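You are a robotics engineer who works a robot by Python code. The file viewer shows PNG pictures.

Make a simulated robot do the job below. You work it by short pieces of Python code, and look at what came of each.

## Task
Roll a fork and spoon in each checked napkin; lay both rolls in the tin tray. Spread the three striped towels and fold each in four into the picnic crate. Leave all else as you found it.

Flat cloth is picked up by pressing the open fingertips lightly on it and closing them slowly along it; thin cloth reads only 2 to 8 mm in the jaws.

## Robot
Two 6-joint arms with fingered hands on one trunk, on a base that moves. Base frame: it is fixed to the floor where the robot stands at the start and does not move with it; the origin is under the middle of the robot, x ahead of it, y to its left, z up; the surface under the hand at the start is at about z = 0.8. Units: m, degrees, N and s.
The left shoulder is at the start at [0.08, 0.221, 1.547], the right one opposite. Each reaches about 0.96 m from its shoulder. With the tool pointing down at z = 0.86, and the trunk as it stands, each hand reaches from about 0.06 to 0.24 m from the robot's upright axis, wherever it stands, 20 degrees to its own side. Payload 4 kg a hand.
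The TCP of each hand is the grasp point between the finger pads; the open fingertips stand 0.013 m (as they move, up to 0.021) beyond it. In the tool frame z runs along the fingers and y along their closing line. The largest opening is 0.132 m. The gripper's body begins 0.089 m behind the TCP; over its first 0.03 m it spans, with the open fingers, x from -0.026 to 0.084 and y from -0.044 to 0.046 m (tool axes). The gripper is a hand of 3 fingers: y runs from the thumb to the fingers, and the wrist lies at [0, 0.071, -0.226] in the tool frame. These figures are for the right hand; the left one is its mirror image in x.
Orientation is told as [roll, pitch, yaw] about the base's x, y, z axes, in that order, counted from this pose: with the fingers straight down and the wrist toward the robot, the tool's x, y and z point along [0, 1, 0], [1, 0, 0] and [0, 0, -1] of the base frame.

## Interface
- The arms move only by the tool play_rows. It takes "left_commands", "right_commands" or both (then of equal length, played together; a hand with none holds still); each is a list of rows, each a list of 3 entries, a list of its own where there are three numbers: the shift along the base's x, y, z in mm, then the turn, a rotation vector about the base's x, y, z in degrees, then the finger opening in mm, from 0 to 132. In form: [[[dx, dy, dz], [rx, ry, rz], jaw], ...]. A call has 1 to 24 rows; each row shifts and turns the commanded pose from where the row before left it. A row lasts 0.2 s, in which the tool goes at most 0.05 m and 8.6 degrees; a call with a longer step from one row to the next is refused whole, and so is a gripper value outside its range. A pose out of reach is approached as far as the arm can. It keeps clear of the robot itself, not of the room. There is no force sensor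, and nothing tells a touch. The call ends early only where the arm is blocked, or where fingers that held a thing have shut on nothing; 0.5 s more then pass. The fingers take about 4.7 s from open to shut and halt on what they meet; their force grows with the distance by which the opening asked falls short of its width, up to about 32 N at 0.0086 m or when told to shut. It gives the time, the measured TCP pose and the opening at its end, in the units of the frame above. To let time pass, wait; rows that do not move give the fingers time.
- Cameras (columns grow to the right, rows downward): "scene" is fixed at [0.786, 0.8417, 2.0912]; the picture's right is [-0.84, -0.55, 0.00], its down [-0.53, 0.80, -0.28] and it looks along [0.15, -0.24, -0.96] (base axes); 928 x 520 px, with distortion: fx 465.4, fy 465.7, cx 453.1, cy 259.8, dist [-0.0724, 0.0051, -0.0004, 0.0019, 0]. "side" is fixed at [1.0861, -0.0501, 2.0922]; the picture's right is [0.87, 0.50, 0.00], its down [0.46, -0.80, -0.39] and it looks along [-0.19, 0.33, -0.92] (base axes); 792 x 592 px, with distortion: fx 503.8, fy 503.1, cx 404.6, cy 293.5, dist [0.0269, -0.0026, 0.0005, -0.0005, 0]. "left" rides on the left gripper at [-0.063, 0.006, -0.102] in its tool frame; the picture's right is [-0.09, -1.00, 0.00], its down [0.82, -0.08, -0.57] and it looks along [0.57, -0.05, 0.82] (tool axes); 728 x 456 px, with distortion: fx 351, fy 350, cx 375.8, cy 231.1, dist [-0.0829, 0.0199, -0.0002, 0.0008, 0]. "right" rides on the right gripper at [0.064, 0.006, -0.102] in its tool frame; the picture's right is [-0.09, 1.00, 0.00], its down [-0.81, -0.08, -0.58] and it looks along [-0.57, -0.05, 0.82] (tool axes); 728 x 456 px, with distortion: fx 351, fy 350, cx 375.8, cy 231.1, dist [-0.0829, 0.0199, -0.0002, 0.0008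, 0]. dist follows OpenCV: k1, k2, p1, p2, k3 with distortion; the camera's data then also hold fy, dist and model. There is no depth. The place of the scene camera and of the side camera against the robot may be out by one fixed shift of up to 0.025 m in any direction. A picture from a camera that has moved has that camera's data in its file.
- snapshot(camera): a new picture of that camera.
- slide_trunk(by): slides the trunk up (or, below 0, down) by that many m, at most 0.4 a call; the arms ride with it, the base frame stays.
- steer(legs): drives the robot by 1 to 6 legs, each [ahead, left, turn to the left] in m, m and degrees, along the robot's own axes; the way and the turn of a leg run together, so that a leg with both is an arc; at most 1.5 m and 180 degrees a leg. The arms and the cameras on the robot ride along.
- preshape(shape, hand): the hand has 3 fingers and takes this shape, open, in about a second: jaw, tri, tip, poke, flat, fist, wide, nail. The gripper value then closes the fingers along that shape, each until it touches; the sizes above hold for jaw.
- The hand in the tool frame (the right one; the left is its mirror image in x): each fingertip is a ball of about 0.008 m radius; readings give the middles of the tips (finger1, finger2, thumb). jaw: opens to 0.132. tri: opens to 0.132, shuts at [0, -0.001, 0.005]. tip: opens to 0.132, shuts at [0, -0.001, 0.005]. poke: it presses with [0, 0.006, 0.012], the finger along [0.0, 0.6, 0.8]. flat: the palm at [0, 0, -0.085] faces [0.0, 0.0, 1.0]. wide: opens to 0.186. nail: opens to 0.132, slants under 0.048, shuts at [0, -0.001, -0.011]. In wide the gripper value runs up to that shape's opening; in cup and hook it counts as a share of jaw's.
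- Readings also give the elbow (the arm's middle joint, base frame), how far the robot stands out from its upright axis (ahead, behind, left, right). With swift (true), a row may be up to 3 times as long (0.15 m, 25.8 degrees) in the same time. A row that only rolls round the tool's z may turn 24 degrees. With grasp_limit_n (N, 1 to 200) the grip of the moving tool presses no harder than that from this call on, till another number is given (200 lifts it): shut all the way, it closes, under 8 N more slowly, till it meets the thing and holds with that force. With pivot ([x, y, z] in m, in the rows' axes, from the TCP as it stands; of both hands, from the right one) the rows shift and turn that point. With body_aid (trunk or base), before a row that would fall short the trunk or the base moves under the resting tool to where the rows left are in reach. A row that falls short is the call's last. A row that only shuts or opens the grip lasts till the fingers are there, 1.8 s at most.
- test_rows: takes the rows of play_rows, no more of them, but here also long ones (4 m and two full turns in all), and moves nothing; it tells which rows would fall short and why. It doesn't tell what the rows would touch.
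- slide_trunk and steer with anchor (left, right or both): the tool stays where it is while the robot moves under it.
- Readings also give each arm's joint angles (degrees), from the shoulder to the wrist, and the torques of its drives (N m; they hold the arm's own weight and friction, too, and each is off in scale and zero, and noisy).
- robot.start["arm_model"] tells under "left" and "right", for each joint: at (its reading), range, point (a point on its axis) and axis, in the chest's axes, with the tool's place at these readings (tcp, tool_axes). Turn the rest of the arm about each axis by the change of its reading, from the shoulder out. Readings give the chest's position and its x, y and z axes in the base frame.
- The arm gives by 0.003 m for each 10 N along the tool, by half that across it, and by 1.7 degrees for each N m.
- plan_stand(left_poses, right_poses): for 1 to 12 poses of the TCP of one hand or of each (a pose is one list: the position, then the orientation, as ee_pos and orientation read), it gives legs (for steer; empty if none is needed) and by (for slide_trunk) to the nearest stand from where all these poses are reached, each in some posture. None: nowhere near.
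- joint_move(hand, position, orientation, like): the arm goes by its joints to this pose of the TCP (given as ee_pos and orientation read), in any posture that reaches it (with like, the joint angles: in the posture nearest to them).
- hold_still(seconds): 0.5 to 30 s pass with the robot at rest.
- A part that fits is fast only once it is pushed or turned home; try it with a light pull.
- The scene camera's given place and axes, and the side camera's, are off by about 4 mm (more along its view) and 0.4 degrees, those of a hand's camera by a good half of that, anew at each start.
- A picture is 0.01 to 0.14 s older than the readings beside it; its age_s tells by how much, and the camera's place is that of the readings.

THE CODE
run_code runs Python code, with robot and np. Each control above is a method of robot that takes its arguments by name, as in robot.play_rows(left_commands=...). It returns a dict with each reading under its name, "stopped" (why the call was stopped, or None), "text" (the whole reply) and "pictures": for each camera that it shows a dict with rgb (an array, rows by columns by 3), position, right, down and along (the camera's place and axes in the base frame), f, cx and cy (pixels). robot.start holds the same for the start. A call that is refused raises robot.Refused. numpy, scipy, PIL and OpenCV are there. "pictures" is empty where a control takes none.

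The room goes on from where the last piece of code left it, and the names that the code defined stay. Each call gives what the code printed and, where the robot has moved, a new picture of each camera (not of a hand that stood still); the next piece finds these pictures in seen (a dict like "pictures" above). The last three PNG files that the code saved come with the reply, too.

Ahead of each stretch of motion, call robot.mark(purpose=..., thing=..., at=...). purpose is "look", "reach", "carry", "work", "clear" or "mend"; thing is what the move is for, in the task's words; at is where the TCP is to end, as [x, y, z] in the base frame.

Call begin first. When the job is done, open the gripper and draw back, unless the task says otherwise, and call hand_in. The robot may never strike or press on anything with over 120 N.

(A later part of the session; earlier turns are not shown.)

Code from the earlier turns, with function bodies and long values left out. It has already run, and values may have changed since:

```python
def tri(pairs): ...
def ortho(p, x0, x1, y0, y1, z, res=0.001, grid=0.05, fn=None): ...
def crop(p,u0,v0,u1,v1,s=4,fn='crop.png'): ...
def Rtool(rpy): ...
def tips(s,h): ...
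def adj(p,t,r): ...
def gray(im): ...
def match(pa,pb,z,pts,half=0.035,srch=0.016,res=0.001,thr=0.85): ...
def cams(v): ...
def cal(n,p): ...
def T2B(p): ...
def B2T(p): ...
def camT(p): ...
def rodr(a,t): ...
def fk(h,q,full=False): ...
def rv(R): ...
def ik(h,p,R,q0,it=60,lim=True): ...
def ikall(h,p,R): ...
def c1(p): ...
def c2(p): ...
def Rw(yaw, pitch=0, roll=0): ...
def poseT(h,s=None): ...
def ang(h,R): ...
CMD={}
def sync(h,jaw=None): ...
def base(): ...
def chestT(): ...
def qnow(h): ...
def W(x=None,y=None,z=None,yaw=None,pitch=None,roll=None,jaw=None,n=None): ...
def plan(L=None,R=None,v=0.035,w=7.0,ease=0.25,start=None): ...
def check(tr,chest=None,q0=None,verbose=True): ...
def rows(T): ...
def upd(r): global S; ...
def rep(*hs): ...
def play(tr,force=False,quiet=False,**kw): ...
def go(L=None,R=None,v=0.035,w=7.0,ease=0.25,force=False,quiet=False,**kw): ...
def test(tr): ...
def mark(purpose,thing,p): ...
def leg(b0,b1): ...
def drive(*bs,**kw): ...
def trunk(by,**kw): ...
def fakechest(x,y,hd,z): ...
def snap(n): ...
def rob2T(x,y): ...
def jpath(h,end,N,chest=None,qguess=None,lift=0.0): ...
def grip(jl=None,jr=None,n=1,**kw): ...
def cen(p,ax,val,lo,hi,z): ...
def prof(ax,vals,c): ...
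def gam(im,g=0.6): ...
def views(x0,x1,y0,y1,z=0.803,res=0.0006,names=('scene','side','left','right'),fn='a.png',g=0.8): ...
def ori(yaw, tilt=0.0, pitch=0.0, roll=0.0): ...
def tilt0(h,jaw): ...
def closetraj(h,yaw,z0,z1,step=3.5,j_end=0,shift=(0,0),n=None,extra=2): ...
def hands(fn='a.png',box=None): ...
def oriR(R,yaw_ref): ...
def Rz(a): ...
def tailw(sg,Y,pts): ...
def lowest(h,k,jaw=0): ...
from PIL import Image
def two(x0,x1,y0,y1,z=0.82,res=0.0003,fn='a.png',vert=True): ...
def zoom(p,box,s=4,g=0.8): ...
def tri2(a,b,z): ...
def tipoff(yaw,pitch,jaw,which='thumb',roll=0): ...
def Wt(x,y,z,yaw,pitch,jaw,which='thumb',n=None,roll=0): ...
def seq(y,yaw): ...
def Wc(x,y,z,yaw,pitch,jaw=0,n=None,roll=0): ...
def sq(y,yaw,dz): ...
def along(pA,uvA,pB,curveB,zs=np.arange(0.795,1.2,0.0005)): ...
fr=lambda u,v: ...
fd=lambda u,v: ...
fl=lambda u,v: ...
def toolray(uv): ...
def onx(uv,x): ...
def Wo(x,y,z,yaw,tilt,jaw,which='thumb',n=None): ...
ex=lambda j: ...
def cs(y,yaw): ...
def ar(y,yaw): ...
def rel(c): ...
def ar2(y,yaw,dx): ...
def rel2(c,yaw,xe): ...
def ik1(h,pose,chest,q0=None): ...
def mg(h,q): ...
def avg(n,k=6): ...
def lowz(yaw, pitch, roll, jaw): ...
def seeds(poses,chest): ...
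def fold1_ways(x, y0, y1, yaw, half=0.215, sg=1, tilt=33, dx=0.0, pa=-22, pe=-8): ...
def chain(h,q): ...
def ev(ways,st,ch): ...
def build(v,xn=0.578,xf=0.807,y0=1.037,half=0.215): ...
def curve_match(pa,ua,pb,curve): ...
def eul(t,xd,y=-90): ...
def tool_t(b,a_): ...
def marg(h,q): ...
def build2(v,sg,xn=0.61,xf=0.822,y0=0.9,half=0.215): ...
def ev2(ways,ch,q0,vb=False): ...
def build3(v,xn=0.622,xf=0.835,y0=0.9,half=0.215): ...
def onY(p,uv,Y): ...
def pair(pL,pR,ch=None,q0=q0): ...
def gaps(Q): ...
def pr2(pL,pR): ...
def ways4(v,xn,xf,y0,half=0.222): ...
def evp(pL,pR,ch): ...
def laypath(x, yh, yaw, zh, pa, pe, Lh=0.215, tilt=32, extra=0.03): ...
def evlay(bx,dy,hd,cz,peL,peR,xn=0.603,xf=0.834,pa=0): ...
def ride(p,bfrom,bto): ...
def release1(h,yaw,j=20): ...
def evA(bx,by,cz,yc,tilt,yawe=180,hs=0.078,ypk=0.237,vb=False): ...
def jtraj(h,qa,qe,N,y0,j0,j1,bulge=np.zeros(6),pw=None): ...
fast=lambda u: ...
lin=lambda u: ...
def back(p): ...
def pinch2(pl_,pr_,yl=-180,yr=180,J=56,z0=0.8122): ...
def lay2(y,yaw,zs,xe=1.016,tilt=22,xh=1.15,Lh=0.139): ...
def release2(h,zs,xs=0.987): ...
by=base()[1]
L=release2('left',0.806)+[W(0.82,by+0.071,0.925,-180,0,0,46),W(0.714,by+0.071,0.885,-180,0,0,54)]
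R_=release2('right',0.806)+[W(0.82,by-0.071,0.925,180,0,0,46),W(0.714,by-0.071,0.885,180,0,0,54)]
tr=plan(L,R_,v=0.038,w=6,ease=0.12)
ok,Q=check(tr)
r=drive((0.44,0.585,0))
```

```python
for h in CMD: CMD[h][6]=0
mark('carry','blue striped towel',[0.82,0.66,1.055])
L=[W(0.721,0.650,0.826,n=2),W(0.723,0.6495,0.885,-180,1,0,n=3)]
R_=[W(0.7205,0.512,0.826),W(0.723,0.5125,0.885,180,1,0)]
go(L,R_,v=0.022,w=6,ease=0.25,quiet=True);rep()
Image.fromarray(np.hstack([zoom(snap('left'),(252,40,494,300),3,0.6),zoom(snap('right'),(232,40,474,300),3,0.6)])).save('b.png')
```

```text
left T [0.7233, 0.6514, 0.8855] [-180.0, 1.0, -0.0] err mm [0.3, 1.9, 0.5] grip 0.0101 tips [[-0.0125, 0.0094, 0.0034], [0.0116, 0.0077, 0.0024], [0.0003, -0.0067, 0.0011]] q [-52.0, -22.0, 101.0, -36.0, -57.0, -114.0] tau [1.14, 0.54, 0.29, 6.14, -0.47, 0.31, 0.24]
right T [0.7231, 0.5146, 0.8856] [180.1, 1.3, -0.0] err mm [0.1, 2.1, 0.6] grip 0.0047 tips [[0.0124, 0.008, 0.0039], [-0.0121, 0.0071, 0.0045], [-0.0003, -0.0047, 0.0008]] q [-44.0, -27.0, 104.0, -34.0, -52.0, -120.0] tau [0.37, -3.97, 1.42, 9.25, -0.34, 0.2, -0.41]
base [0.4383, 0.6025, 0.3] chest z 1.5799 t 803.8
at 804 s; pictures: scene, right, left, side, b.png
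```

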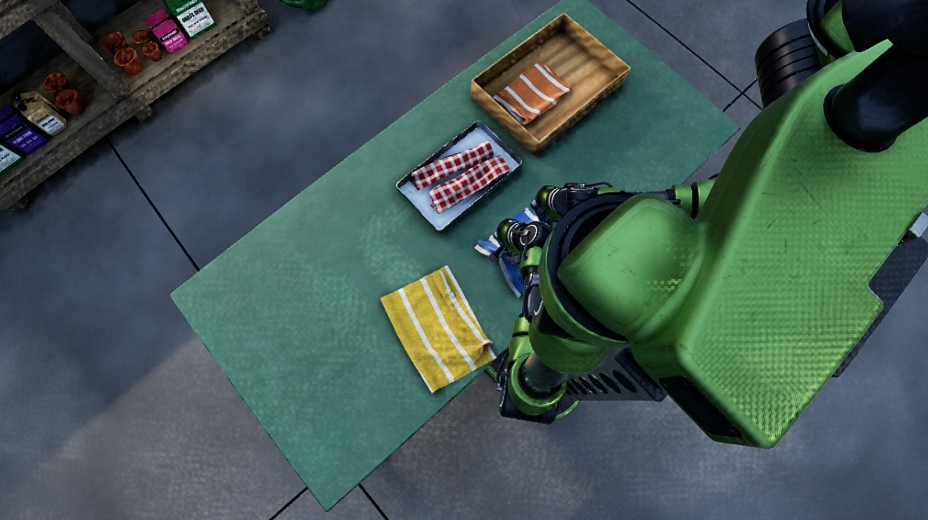

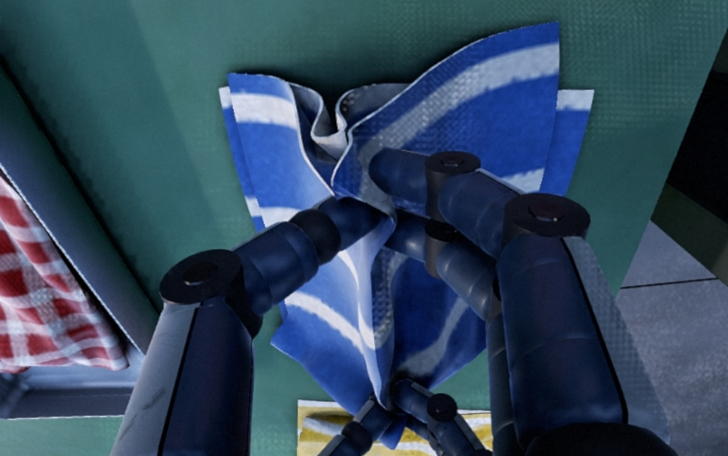

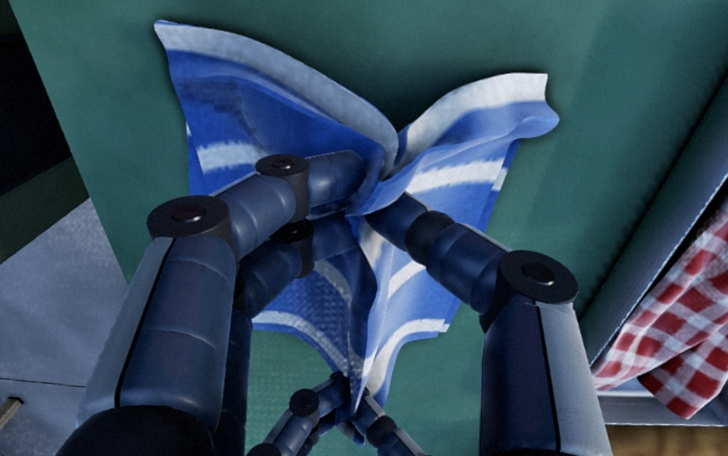

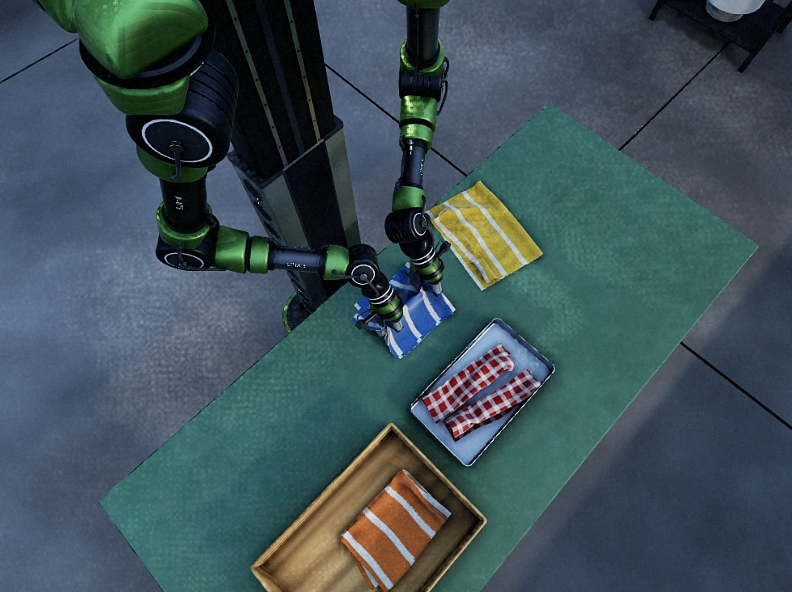

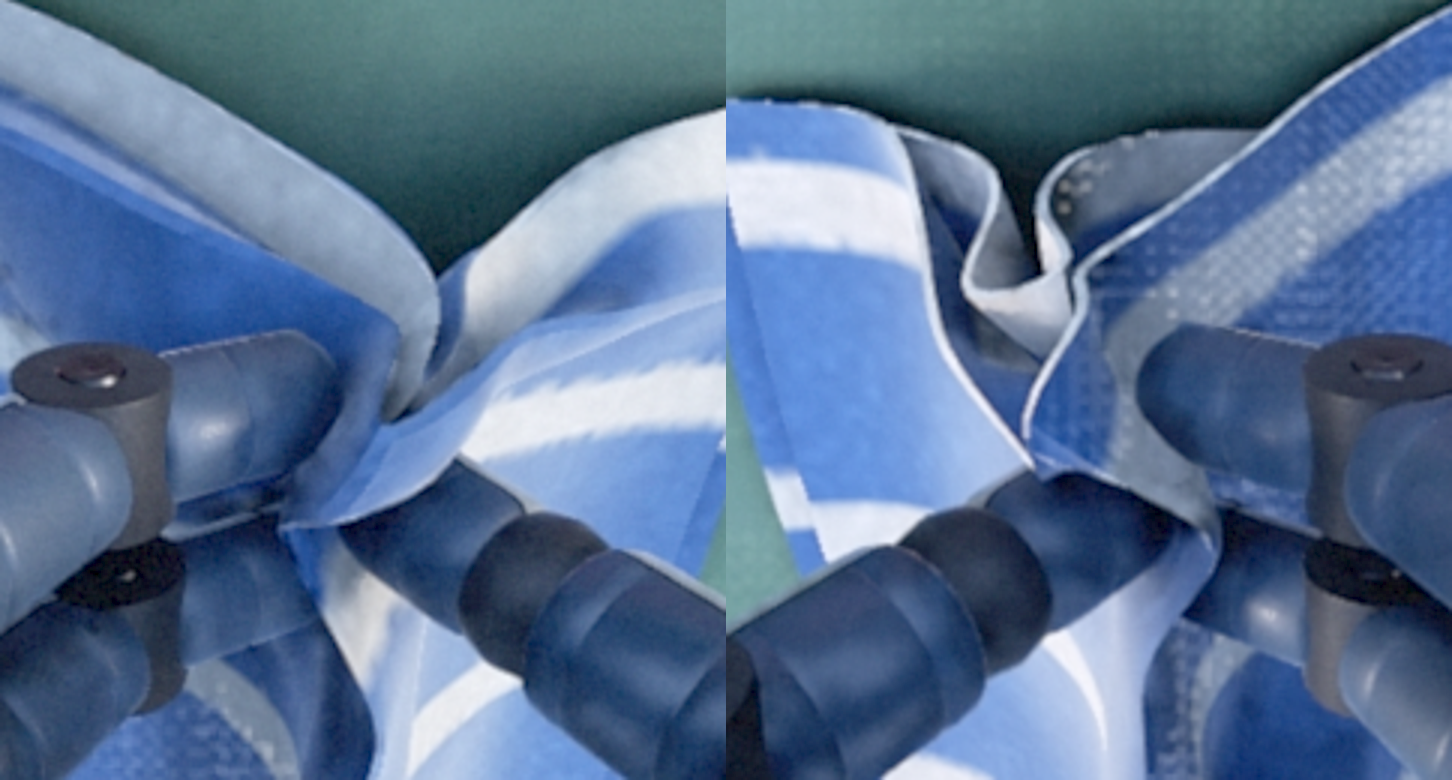

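```python
pr=snap('right');ps=snap('side')
for nm,u in (('loop top far',(313,140)),('loop top mid',(325,141)),('loop top near',(345,131)),('foot far',(305,88)),('foot near',(355,85)),('upper crest end',(333,190)),('lower far corner',(219,88)),('lower near corner',(594,90))):
    print(nm,[onY(pr,u,Y).round(3).tolist() for Y in (0.478,0.485,0.492)])
Image.fromarray(zoom(ps,(340,270,470,380),10,0.6)).save('a.png')
Image.fromarray(zoom(pr,(200,20,480,240),5,0.55)).save('b.png')
```

```text
loop top far [[0.734, 0.478, 0.911], [0.738, 0.485, 0.891], [0.742, 0.492, 0.871]]
loop top mid [[0.731, 0.478, 0.912], [0.735, 0.485, 0.893], [0.738, 0.492, 0.873]]
loop top near [[0.727, 0.478, 0.907], [0.729, 0.485, 0.886], [0.731, 0.492, 0.865]]
foot far [[0.745, 0.478, 0.855], [0.751, 0.485, 0.82], [0.758, 0.492, 0.786]]
foot near [[0.726, 0.478, 0.859], [0.728, 0.485, 0.825], [0.73, 0.492, 0.792]]
upper crest end [[0.728, 0.478, 0.936], [0.73, 0.485, 0.922], [0.732, 0.492, 0.909]]
lower far corner [[0.785, 0.478, 0.834], [0.802, 0.485, 0.795], [0.818, 0.492, 0.756]]
lower near corner [[0.659, 0.478, 0.889], [0.643, 0.485, 0.864], [0.627, 0.492, 0.839]]
at 804 s; pictures: a.png, b.png
```

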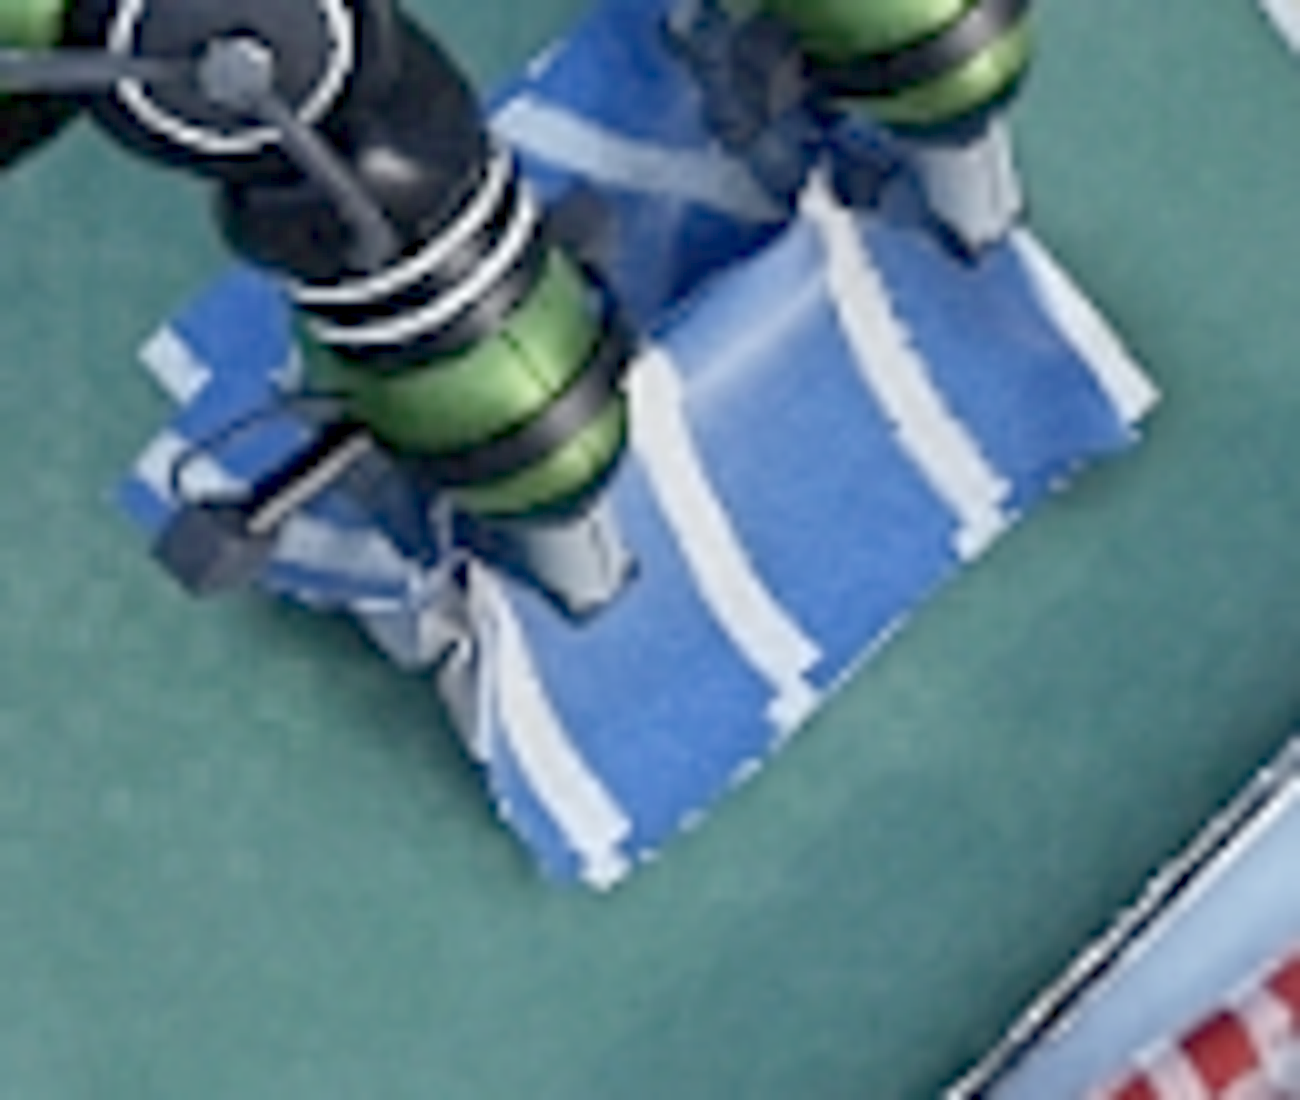

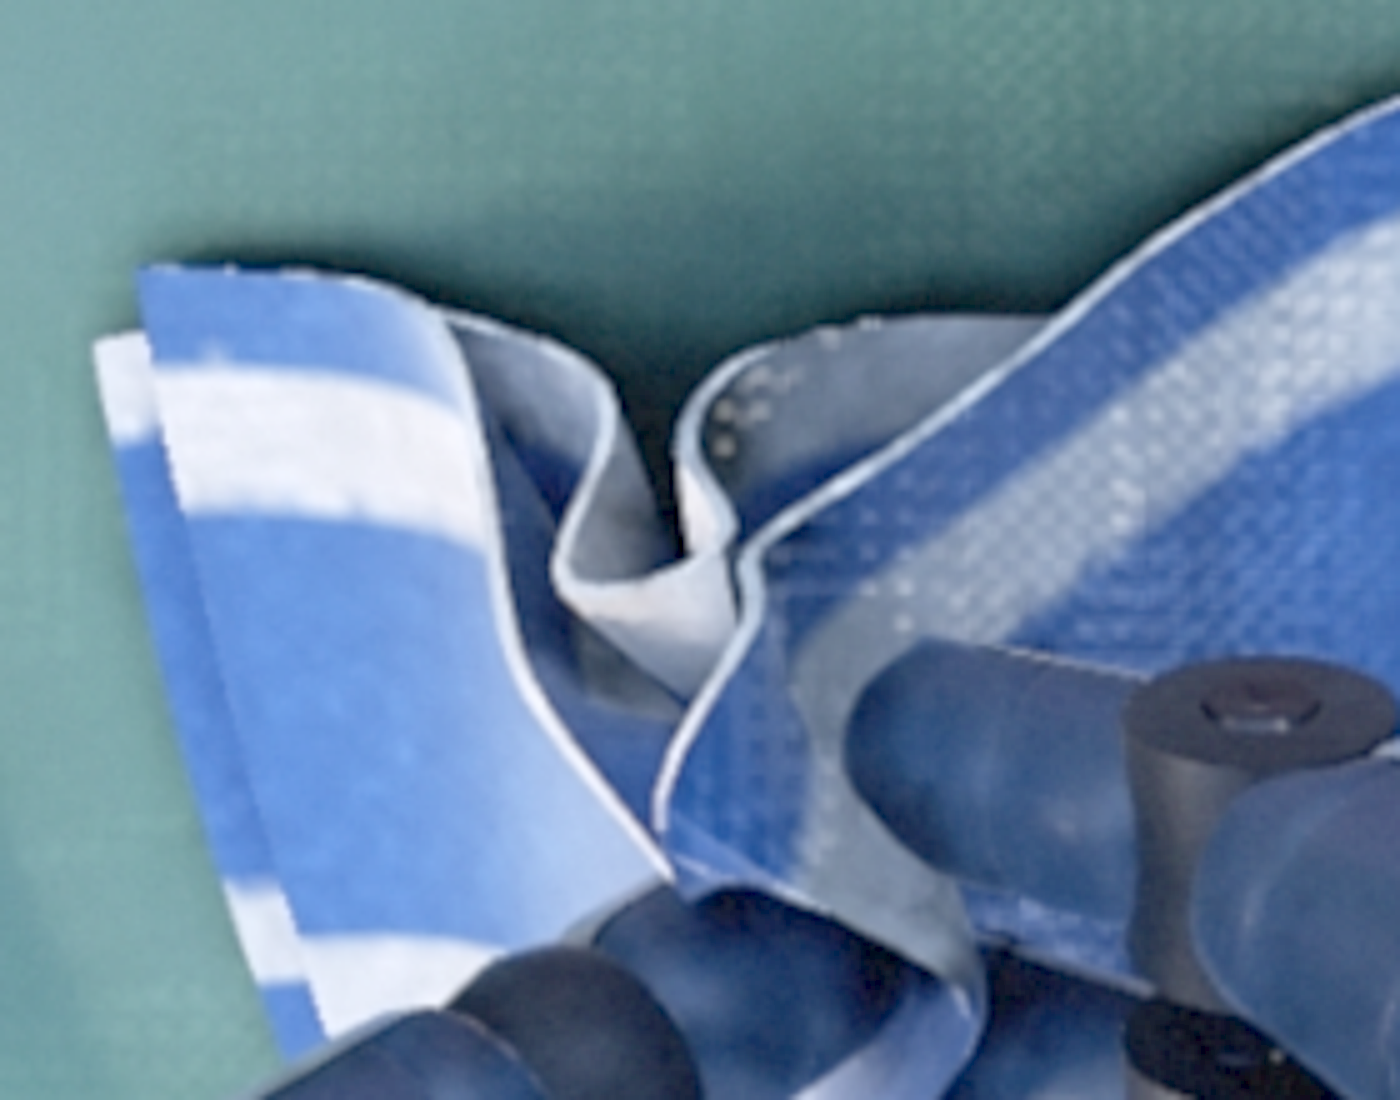

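```python
print('lower loop',tri([(pr,(320,137)),(ps,(386,333.2))]))
print('lower loop far',tri([(pr,(311,134)),(ps,(387,333.5))]))
print('lower foot near',tri([(pr,(340,96)),(ps,(381.5,336.3))]))
print('upper crest',tri([(pr,(334,192)),(ps,(385.5,325))]))
print('lower far corner',tri([(pr,(219,88)),(ps,(400.5,358.8))]))
print('lower near corner',tri([(pr,(594,90)),(ps,(353.8,305.2))]))
print('upper far corner',tri([(pr,(228,73.5)),(ps,(395.8,358.5))]))
print('upper near corner',tri([(pr,(559,22)),(ps,(351,319.5))]))
```

```text
lower loop (array([0.73980728, 0.49335715, 0.86828804]), [0.0011706006474532771, 0.001170600647453354])
lower loop far (array([0.74253766, 0.49329444, 0.86823921]), [0.0024644971815570528, 0.0024644971815572093])
lower foot near (array([0.73278808, 0.48356486, 0.85113049]), [0.0005673548248150455, 0.000567354824814889])
upper crest (array([0.73251863, 0.50040291, 0.89856737]), [0.002299101140584855, 0.002299101140584923])
lower far corner (array([0.79918142, 0.48490917, 0.80071753]), [0.0009004267658040011, 0.0009004267658039782])
lower near corner (array([0.59940282, 0.50473896, 0.79339879]), [0.00015720687611173542, 0.00015720687611178301])
upper far corner (array([0.79066939, 0.47703762, 0.80481189]), [3.489537290179349e-05, 3.489537290182345e-05])
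upper near corner (array([0.62463545, 0.47039711, 0.792454  ]), [0.000786707690947455, 0.000786707690947417])
at 804 s; pictures: none, as the robot has not moved
```

```python
mark('mend','blue striped towel',[0.727,0.516,0.861])
go(None,[W(0.725,0.513,0.884,jaw=26,n=4),W(0.727,0.515,0.861,jaw=26,n=3)],v=0.02,quiet=True,ease=0.1)
a=zoom(snap('right'),(232,40,474,300),3,0.6)
grip(None,0,n=5);grip(None,0,n=2)
rep()
Image.fromarray(np.hstack([a,zoom(snap('right'),(232,40,474,300),3,0.6)])).save('b.png')
```

```text
left T [0.7233, 0.6514, 0.8853] [-180.0, 1.0, -0.0] err mm [0.3, 1.9, 0.3] grip 0.0086 tips [[-0.0125, 0.0091, 0.0041], [0.0116, 0.0077, 0.0024], [0.0003, -0.0067, 0.0011]] q [-52.0, -22.0, 101.0, -36.0, -57.0, -114.0] tau [1.68, 1.01, 0.01, 6.07, -0.29, 0.37, 0.09]
right T [0.7271, 0.517, 0.8618] [180.2, 1.3, -0.0] err mm [0.1, 2.0, 0.8] grip 0.0 tips [[0.0118, 0.0048, 0.0051], [-0.0117, 0.0052, 0.0047], [-0.0008, -0.0043, 0.0028]] q [-44.0, -25.0, 98.0, -35.0, -49.0, -118.0] tau [-1.2, -4.11, 0.83, 8.89, -0.24, 0.39, -0.43]
base [0.4383, 0.6025, 0.3] chest z 1.58 t 810.3
at 810 s; pictures: scene, right, side, b.png
```

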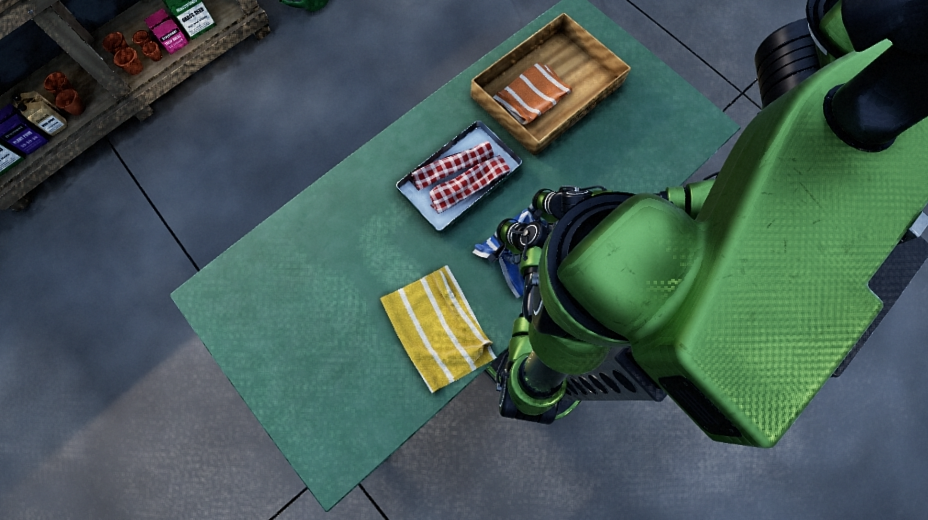

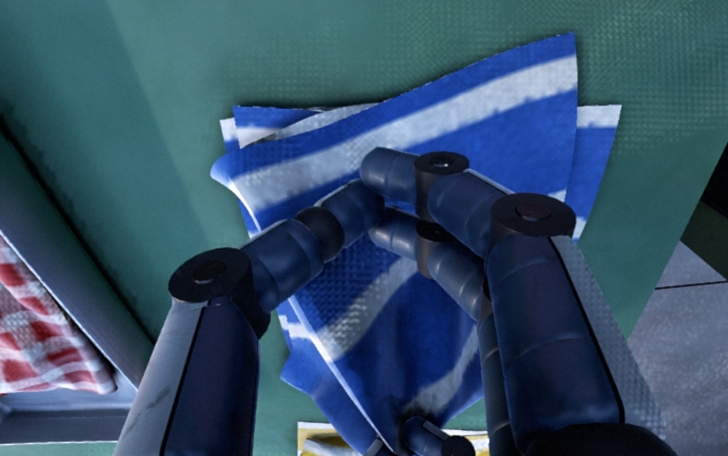

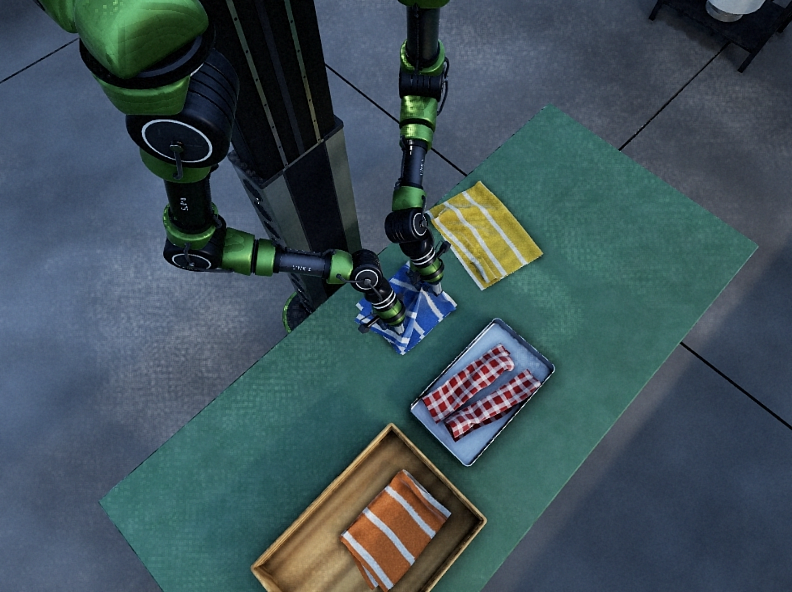

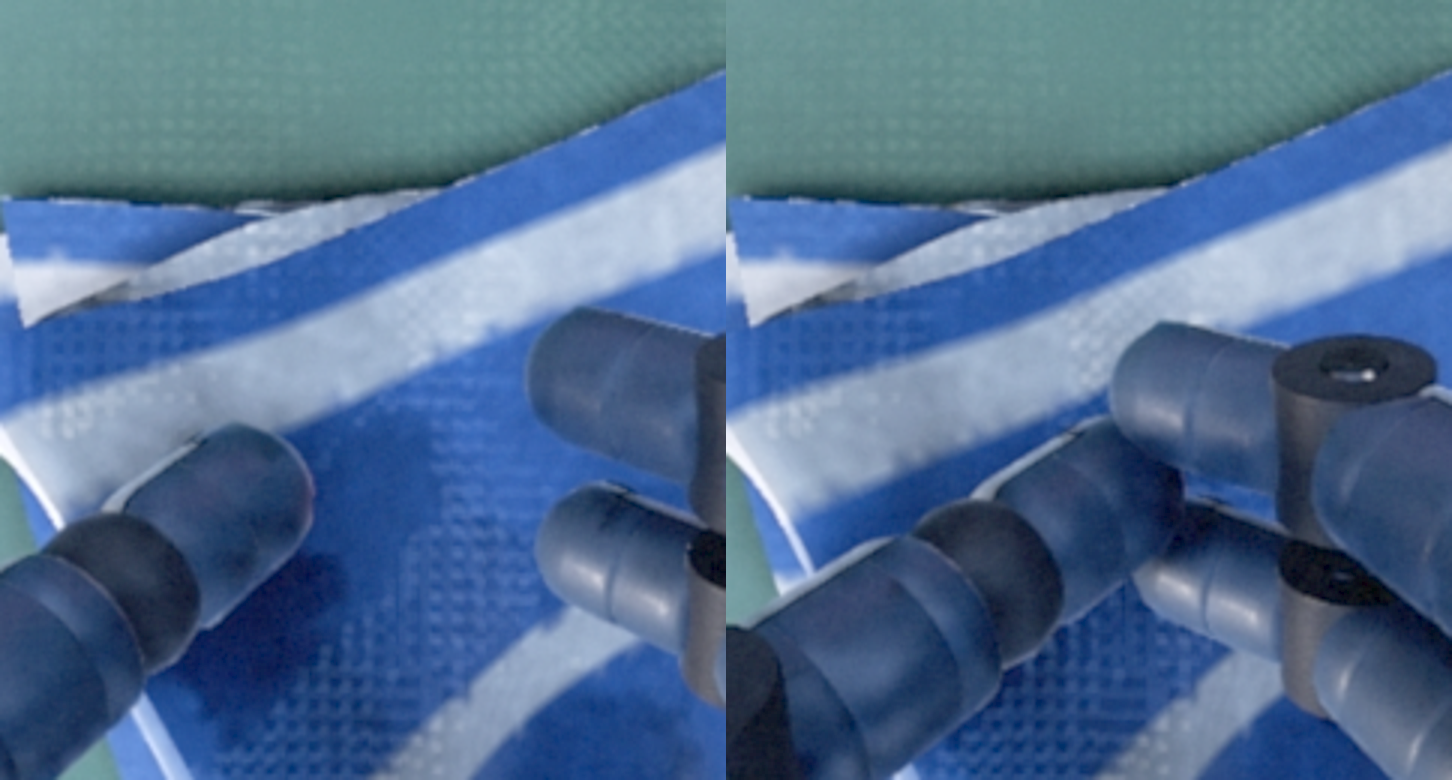

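```python
pr=snap('right');ps=snap('side');pl=snap('left');pc=snap('scene')
Image.fromarray(np.hstack([zoom(ps,(345,265,465,365),8,0.6),zoom(pc,(460,200,560,300),8,0.6)])).save('a.png')
Image.fromarray(zoom(pr,(180,20,640,456),3,0.55)).save('b.png')
Image.fromarray(zoom(pl,(140,0,600,456),3,0.55)).save('c.png')
```

```text
at 810 s; pictures: a.png, b.png, c.png
```

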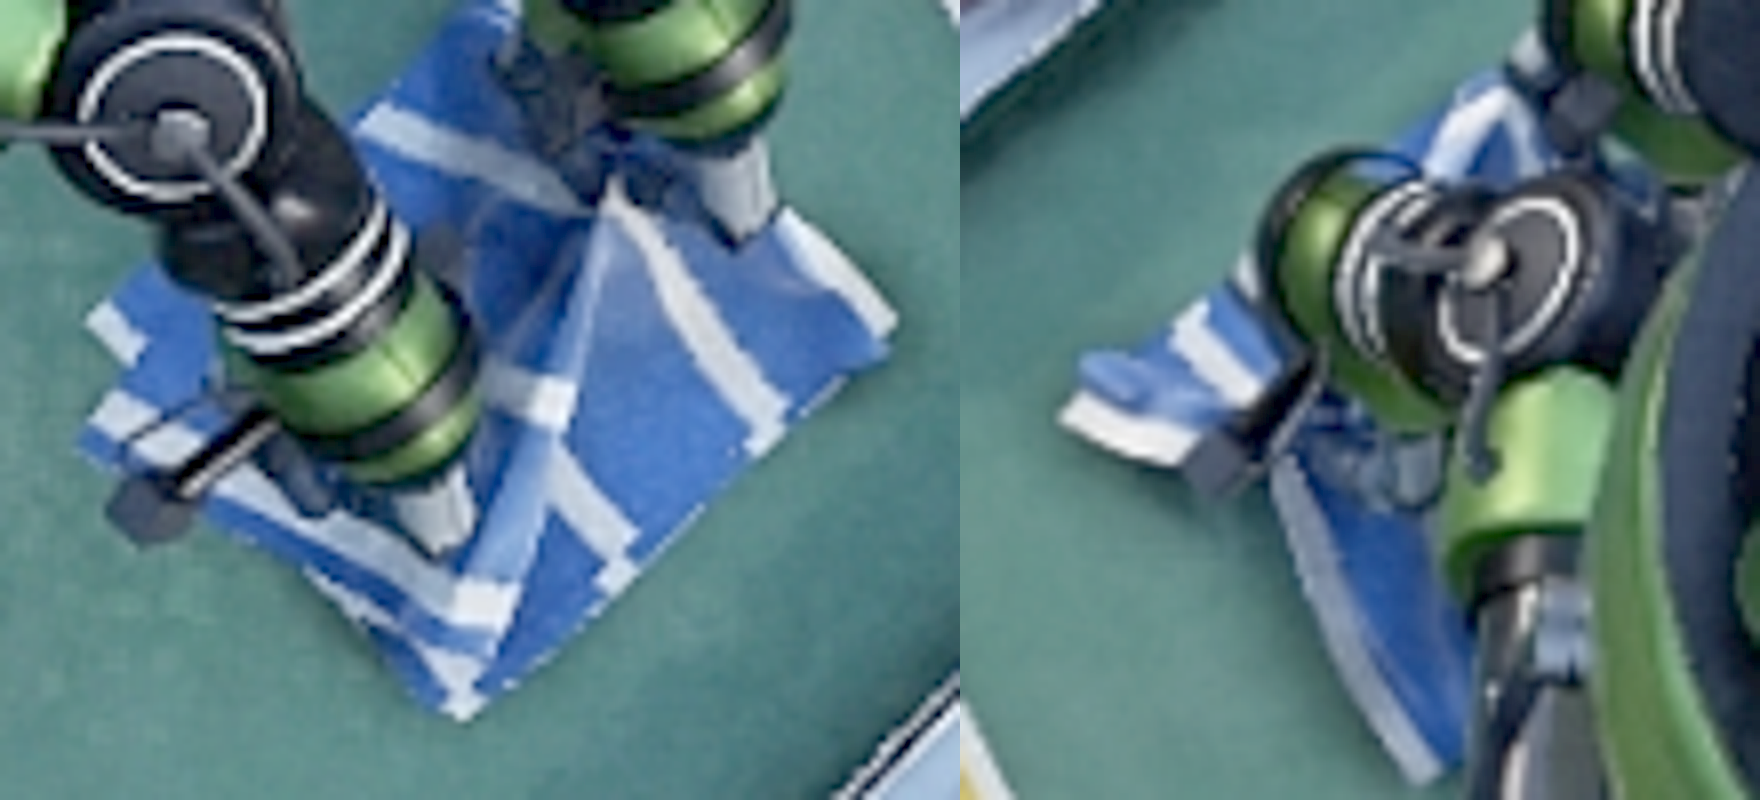

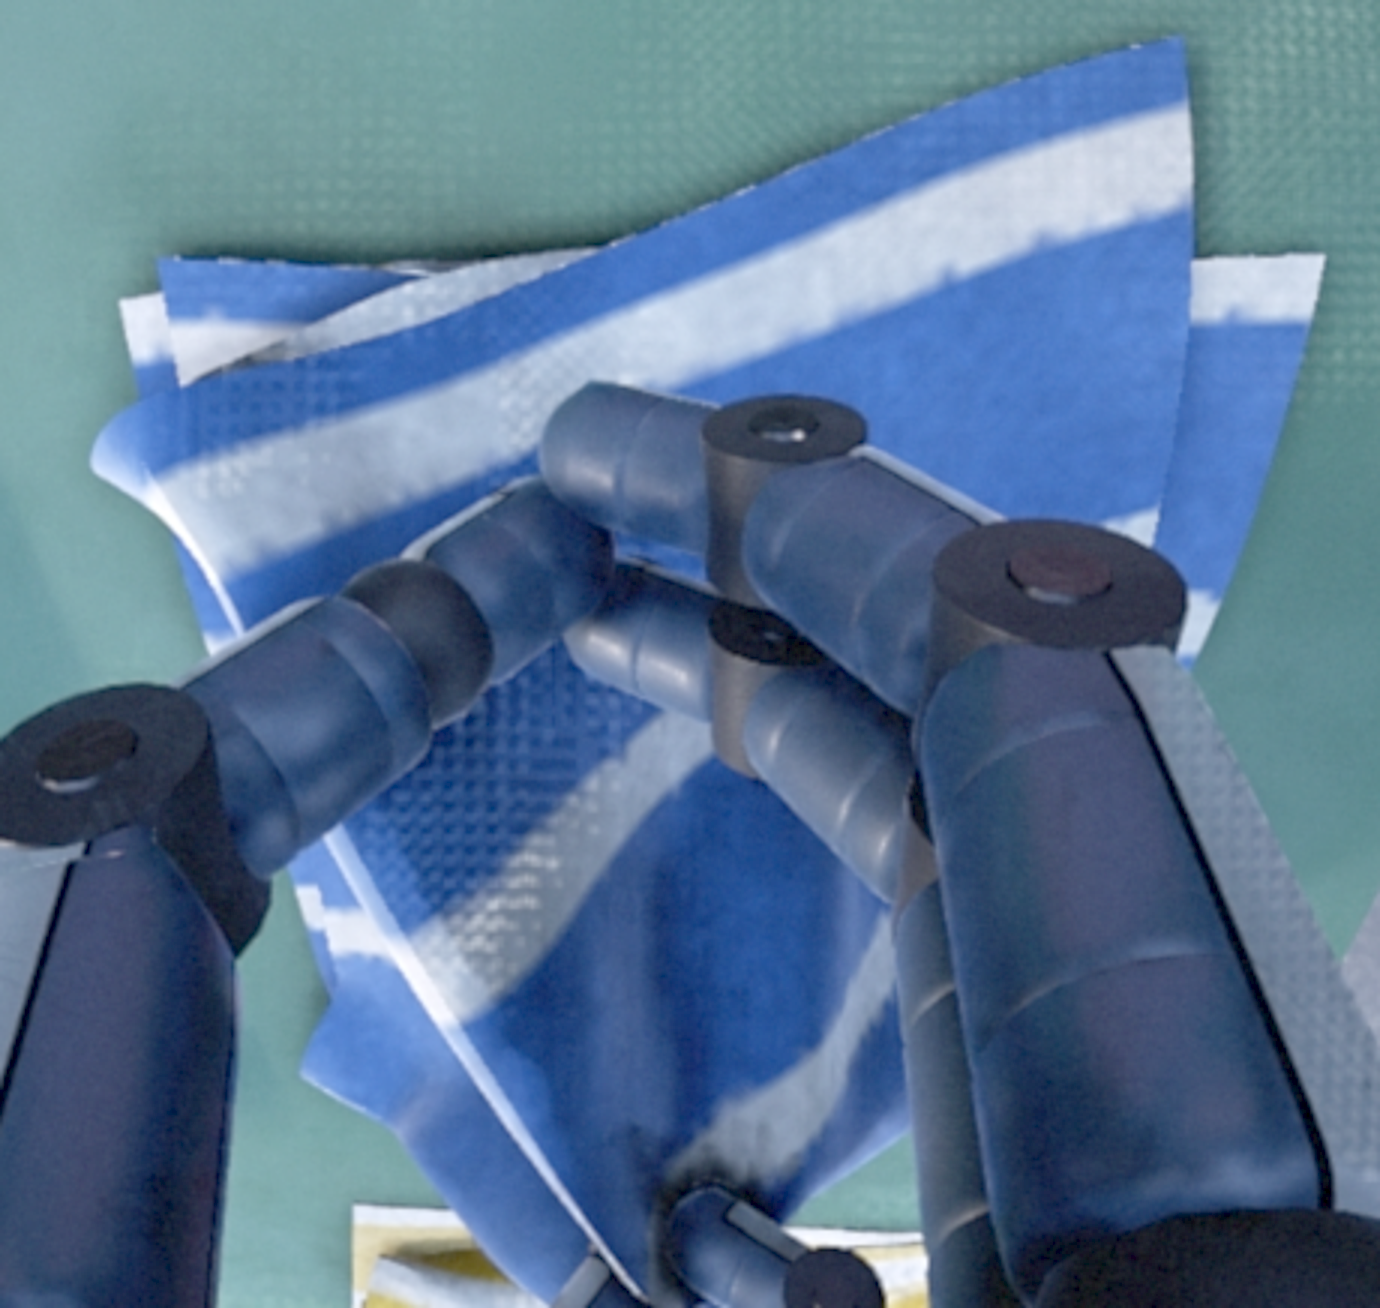

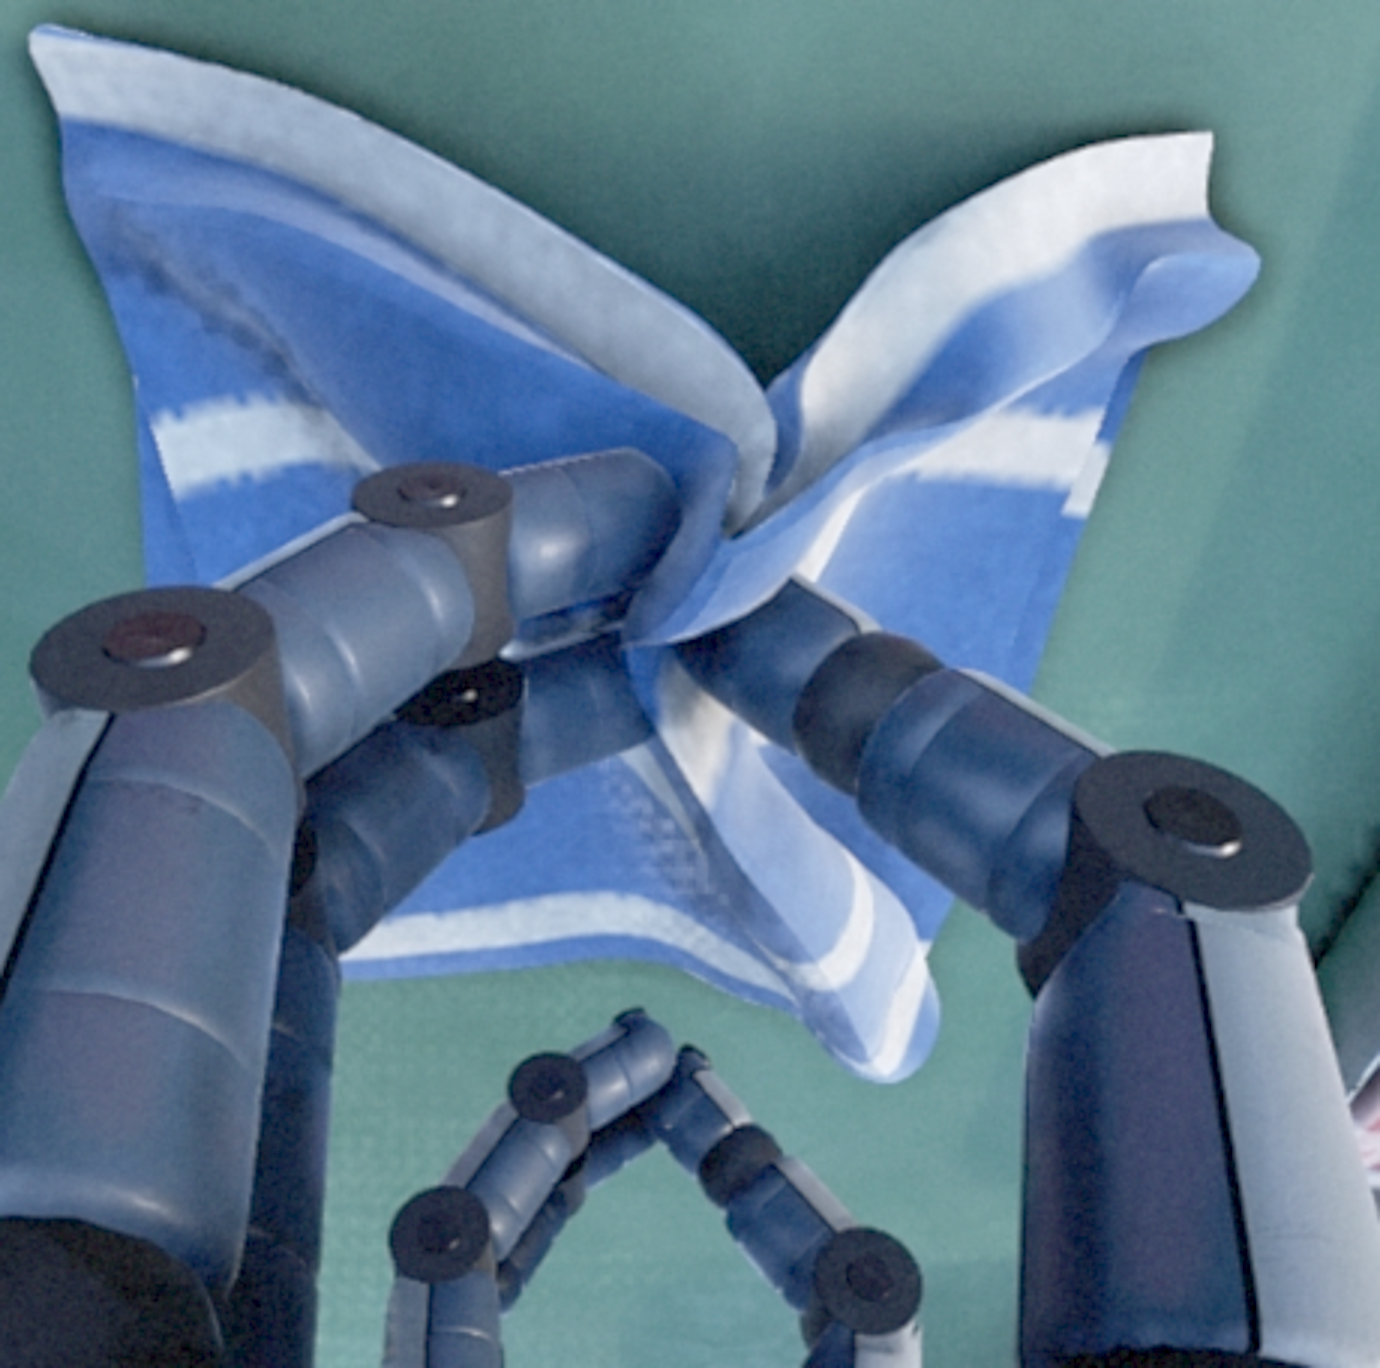

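```python
print('s7 crest',tri([(pl,(436.7,355)),(ps,(405.6,340)),(pc,(526.9,211.3))]))
print('s7 crest r',tri([(pr,(180+175/3,20+530/3)),(ps,(408,341))]))
print('s6 crest',tri([(pl,(421.7,321.7)),(ps,(413.8,315))]))
print('s6 crest r',tri([(pr,(180+440/3,20+985/3)),(ps,(414,315))]))
print('crest end',tri([(pr,(180+95/3,20+455/3)),(ps,(345+497/8,265+650/8))]))
print('lower white peak',tri([(pr,(180+185/3,20+380/3)),(ps,(345+440/8,265+650/8))]))
# near flank along stripe 7: right camera points against the side camera's curve
sc=np.array([(100,420),(215,480),(290,525),(370,560),(440,598),(470,603)]);sc=np.c_[345+sc[:,0]/8,265+sc[:,1]/8]
for u in [(230,505),(330,470),(450,435),(560,390),(700,325),(850,270),(1100,175)]:
    print(u,curve_match(pr,(180+u[0]/3,20+u[1]/3),ps,sc))
```

```text
s7 crest (array([0.77882889, 0.5174338 , 0.84612041]), [0.0029691750002234494, 0.005526630715191783, 0.005185365840959099])
s7 crest r (array([0.78644302, 0.52519443, 0.82984383]), [0.00262785148779321, 0.002627851487793176])
s6 crest (array([0.75445772, 0.57880087, 0.86867845]), [0.0009538868019710748, 0.0009538868019709658])
s6 crest r (array([0.7549129 , 0.58001619, 0.86817583]), [0.0007721963764613303, 0.0007721963764613937])
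crest end (array([0.79450645, 0.51295122, 0.82949831]), [0.003138398229021449, 0.0031383982290213983])
lower white peak (array([0.78003959, 0.50264016, 0.82632993]), [0.0011492371676441369, 0.0011492371676438621])
(230, 505) (array([0.7716, 0.512 , 0.845 ]), array([0.0002, 0.0002]))
(330, 470) (array([0.7583, 0.509 , 0.8436]), array([0., 0.]))
(450, 435) (array([0.7393, 0.4971, 0.8636]), array([0., 0.]))
(560, 390) (array([0.7273, 0.4908, 0.87  ]), array([0., 0.]))
(700, 325) (array([0.712 , 0.4929, 0.8493]), array([0.0001, 0.0001]))
(850, 270) (array([0.6936, 0.4905, 0.8422]), array([0.0002, 0.0002]))
(1100, 175) (array([0.662 , 0.484 , 0.8337]), array([0.0002, 0.0002]))
at 810 s; pictures: none, as the robot has not moved
```

```python
d=np.array([-0.40,0.83,0.38]);d/=np.linalg.norm(d);f=np.array([-0.92,-0.37,-0.15]);f-=d*f.dot(d);f/=np.linalg.norm(f);n_=np.cross(d,f)
Pc=np.array([0.752,0.528,0.838]);ch=chestT()
for b in (35,45):
  for k in (1,0.6,0.3):
    dd=k*d+(1-k)*np.array([0,1,0]);t=np.cos(np.radians(b))*f-np.sin(np.radians(b))*n_
    a,R=eul(t,-dd,180);P=Pc-R[:,2]*0.005
    q,e=ik1('right',np.r_[P,a],ch,qnow('right'))
    gap=np.linalg.norm(chain('left',qnow('left'))[:,None]-chain('right',q)[None],axis=2).min()
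    print(b,k,a.round(),q.round(),round(e,4),'m %.0f gap %.3f'%(marg('right',q),gap),'low %.4f'%(P[2]+lowz(*a,44)),'thumb',(P+R@[0,-0.03,0.004]).round(3),'f',(P+R@[0.012,0.03,0.005]).round(3),(P+R@[-0.012,0.03,0.005]).round(3))
```

```text
35 1 [218.  49.  -6.] [ -18.   12.   51.   22.  -73. -172.] 0.1364 m 0 gap 0.097 low 0.8186 thumb [0.768 0.545 0.819] f [0.741 0.502 0.853] [0.732 0.522 0.862]
35 0.6 [205.  49.  -6.] [ -21.   10.   55.   14.  -73. -172.] 0.0516 m 0 gap 0.120 low 0.8154 thumb [0.77  0.538 0.817] f [0.738 0.506 0.857] [0.731 0.529 0.863]
35 0.3 [195.  49.  -6.] [ -22.   10.   56.    7.  -74. -170.] 0.0 m 2 gap 0.134 low 0.8141 thumb [0.772 0.533 0.816] f [0.735 0.511 0.86 ] [0.731 0.535 0.862]
45 1 [212.  41.   2.] [ -16.    3.   65.   24.  -70. -172.] 0.1374 m 0 gap 0.097 low 0.8226 thumb [0.772 0.545 0.823] f [0.738 0.501 0.85 ] [0.728 0.521 0.859]
45 0.6 [199.  41.   2.] [ -19.    2.   68.   15.  -69. -172.] 0.0475 m 0 gap 0.121 low 0.8204 thumb [0.774 0.538 0.82 ] f [0.734 0.506 0.853] [0.728 0.529 0.859]
45 0.3 [189.  41.   2.] [ -21.    2.   69.    8.  -69. -168.] 0.0 m 4 gap 0.135 low 0.8194 thumb [0.775 0.533 0.819] f [0.731 0.511 0.856] [0.728 0.535 0.859]
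at 810 s; pictures: none, as the robot has not moved
```

```python
R_=[W(0.745,0.519,0.89,182,14,0,22),Wt(0.812,0.535,0.856,185,36,52),Wt(0.81,0.535,0.8195,186,42,56,n=3)]
tr=plan(None,R_,v=0.03,w=7);ok,Q=check(tr);assert ok
print(min(k[2]+lowz(*k[3:7]) for k in tr['right']))
mark('mend','blue striped towel',[0.755,0.53,0.846])
play(tr,quiet=True);rep()
pr=snap('right');ps=snap('side');pl=snap('left')
Image.fromarray(np.hstack([zoom(pr,(200,60,540,330),3,0.55),zoom(pl,(330,270,510,432),5,0.55)])).save('b.png')
```

```text
right 10 rows err 0.0001 margin [64.0, 42.0, 46.0, 129.0, 41.0, 7.0] maxstep 13.0 end [-21.0, 7.0, 63.0, 5.0, -71.0, -165.0]
0.8195
left T [0.7235, 0.6517, 0.8853] [-180.0, 1.0, -0.0] err mm [0.5, 2.2, 0.3] grip 0.0086 tips [[-0.0125, 0.0091, 0.0041], [0.0116, 0.0077, 0.0024], [0.0003, -0.0067, 0.0011]] q [-52.0, -22.0, 101.0, -36.0, -57.0, -114.0] tau [2.29, 0.84, 0.19, 6.11, -0.22, 0.4, 0.04]
right T [0.7863, 0.5336, 0.8471] [186.0, 42.0, -0.1] err mm [0.2, 2.4, 0.7] grip 0.0542 tips [[0.0128, 0.0347, 0.0053], [-0.0118, 0.034, 0.0052], [0.0, -0.0366, 0.005]] q [-22.0, 6.0, 64.0, 4.0, -71.0, -164.0] tau [-1.28, 2.85, 0.76, 8.15, 0.07, 0.07, -0.26]
base [0.4383, 0.6025, 0.3] chest z 1.58 t 812.9
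at 813 s; pictures: scene, right, side, b.png
```

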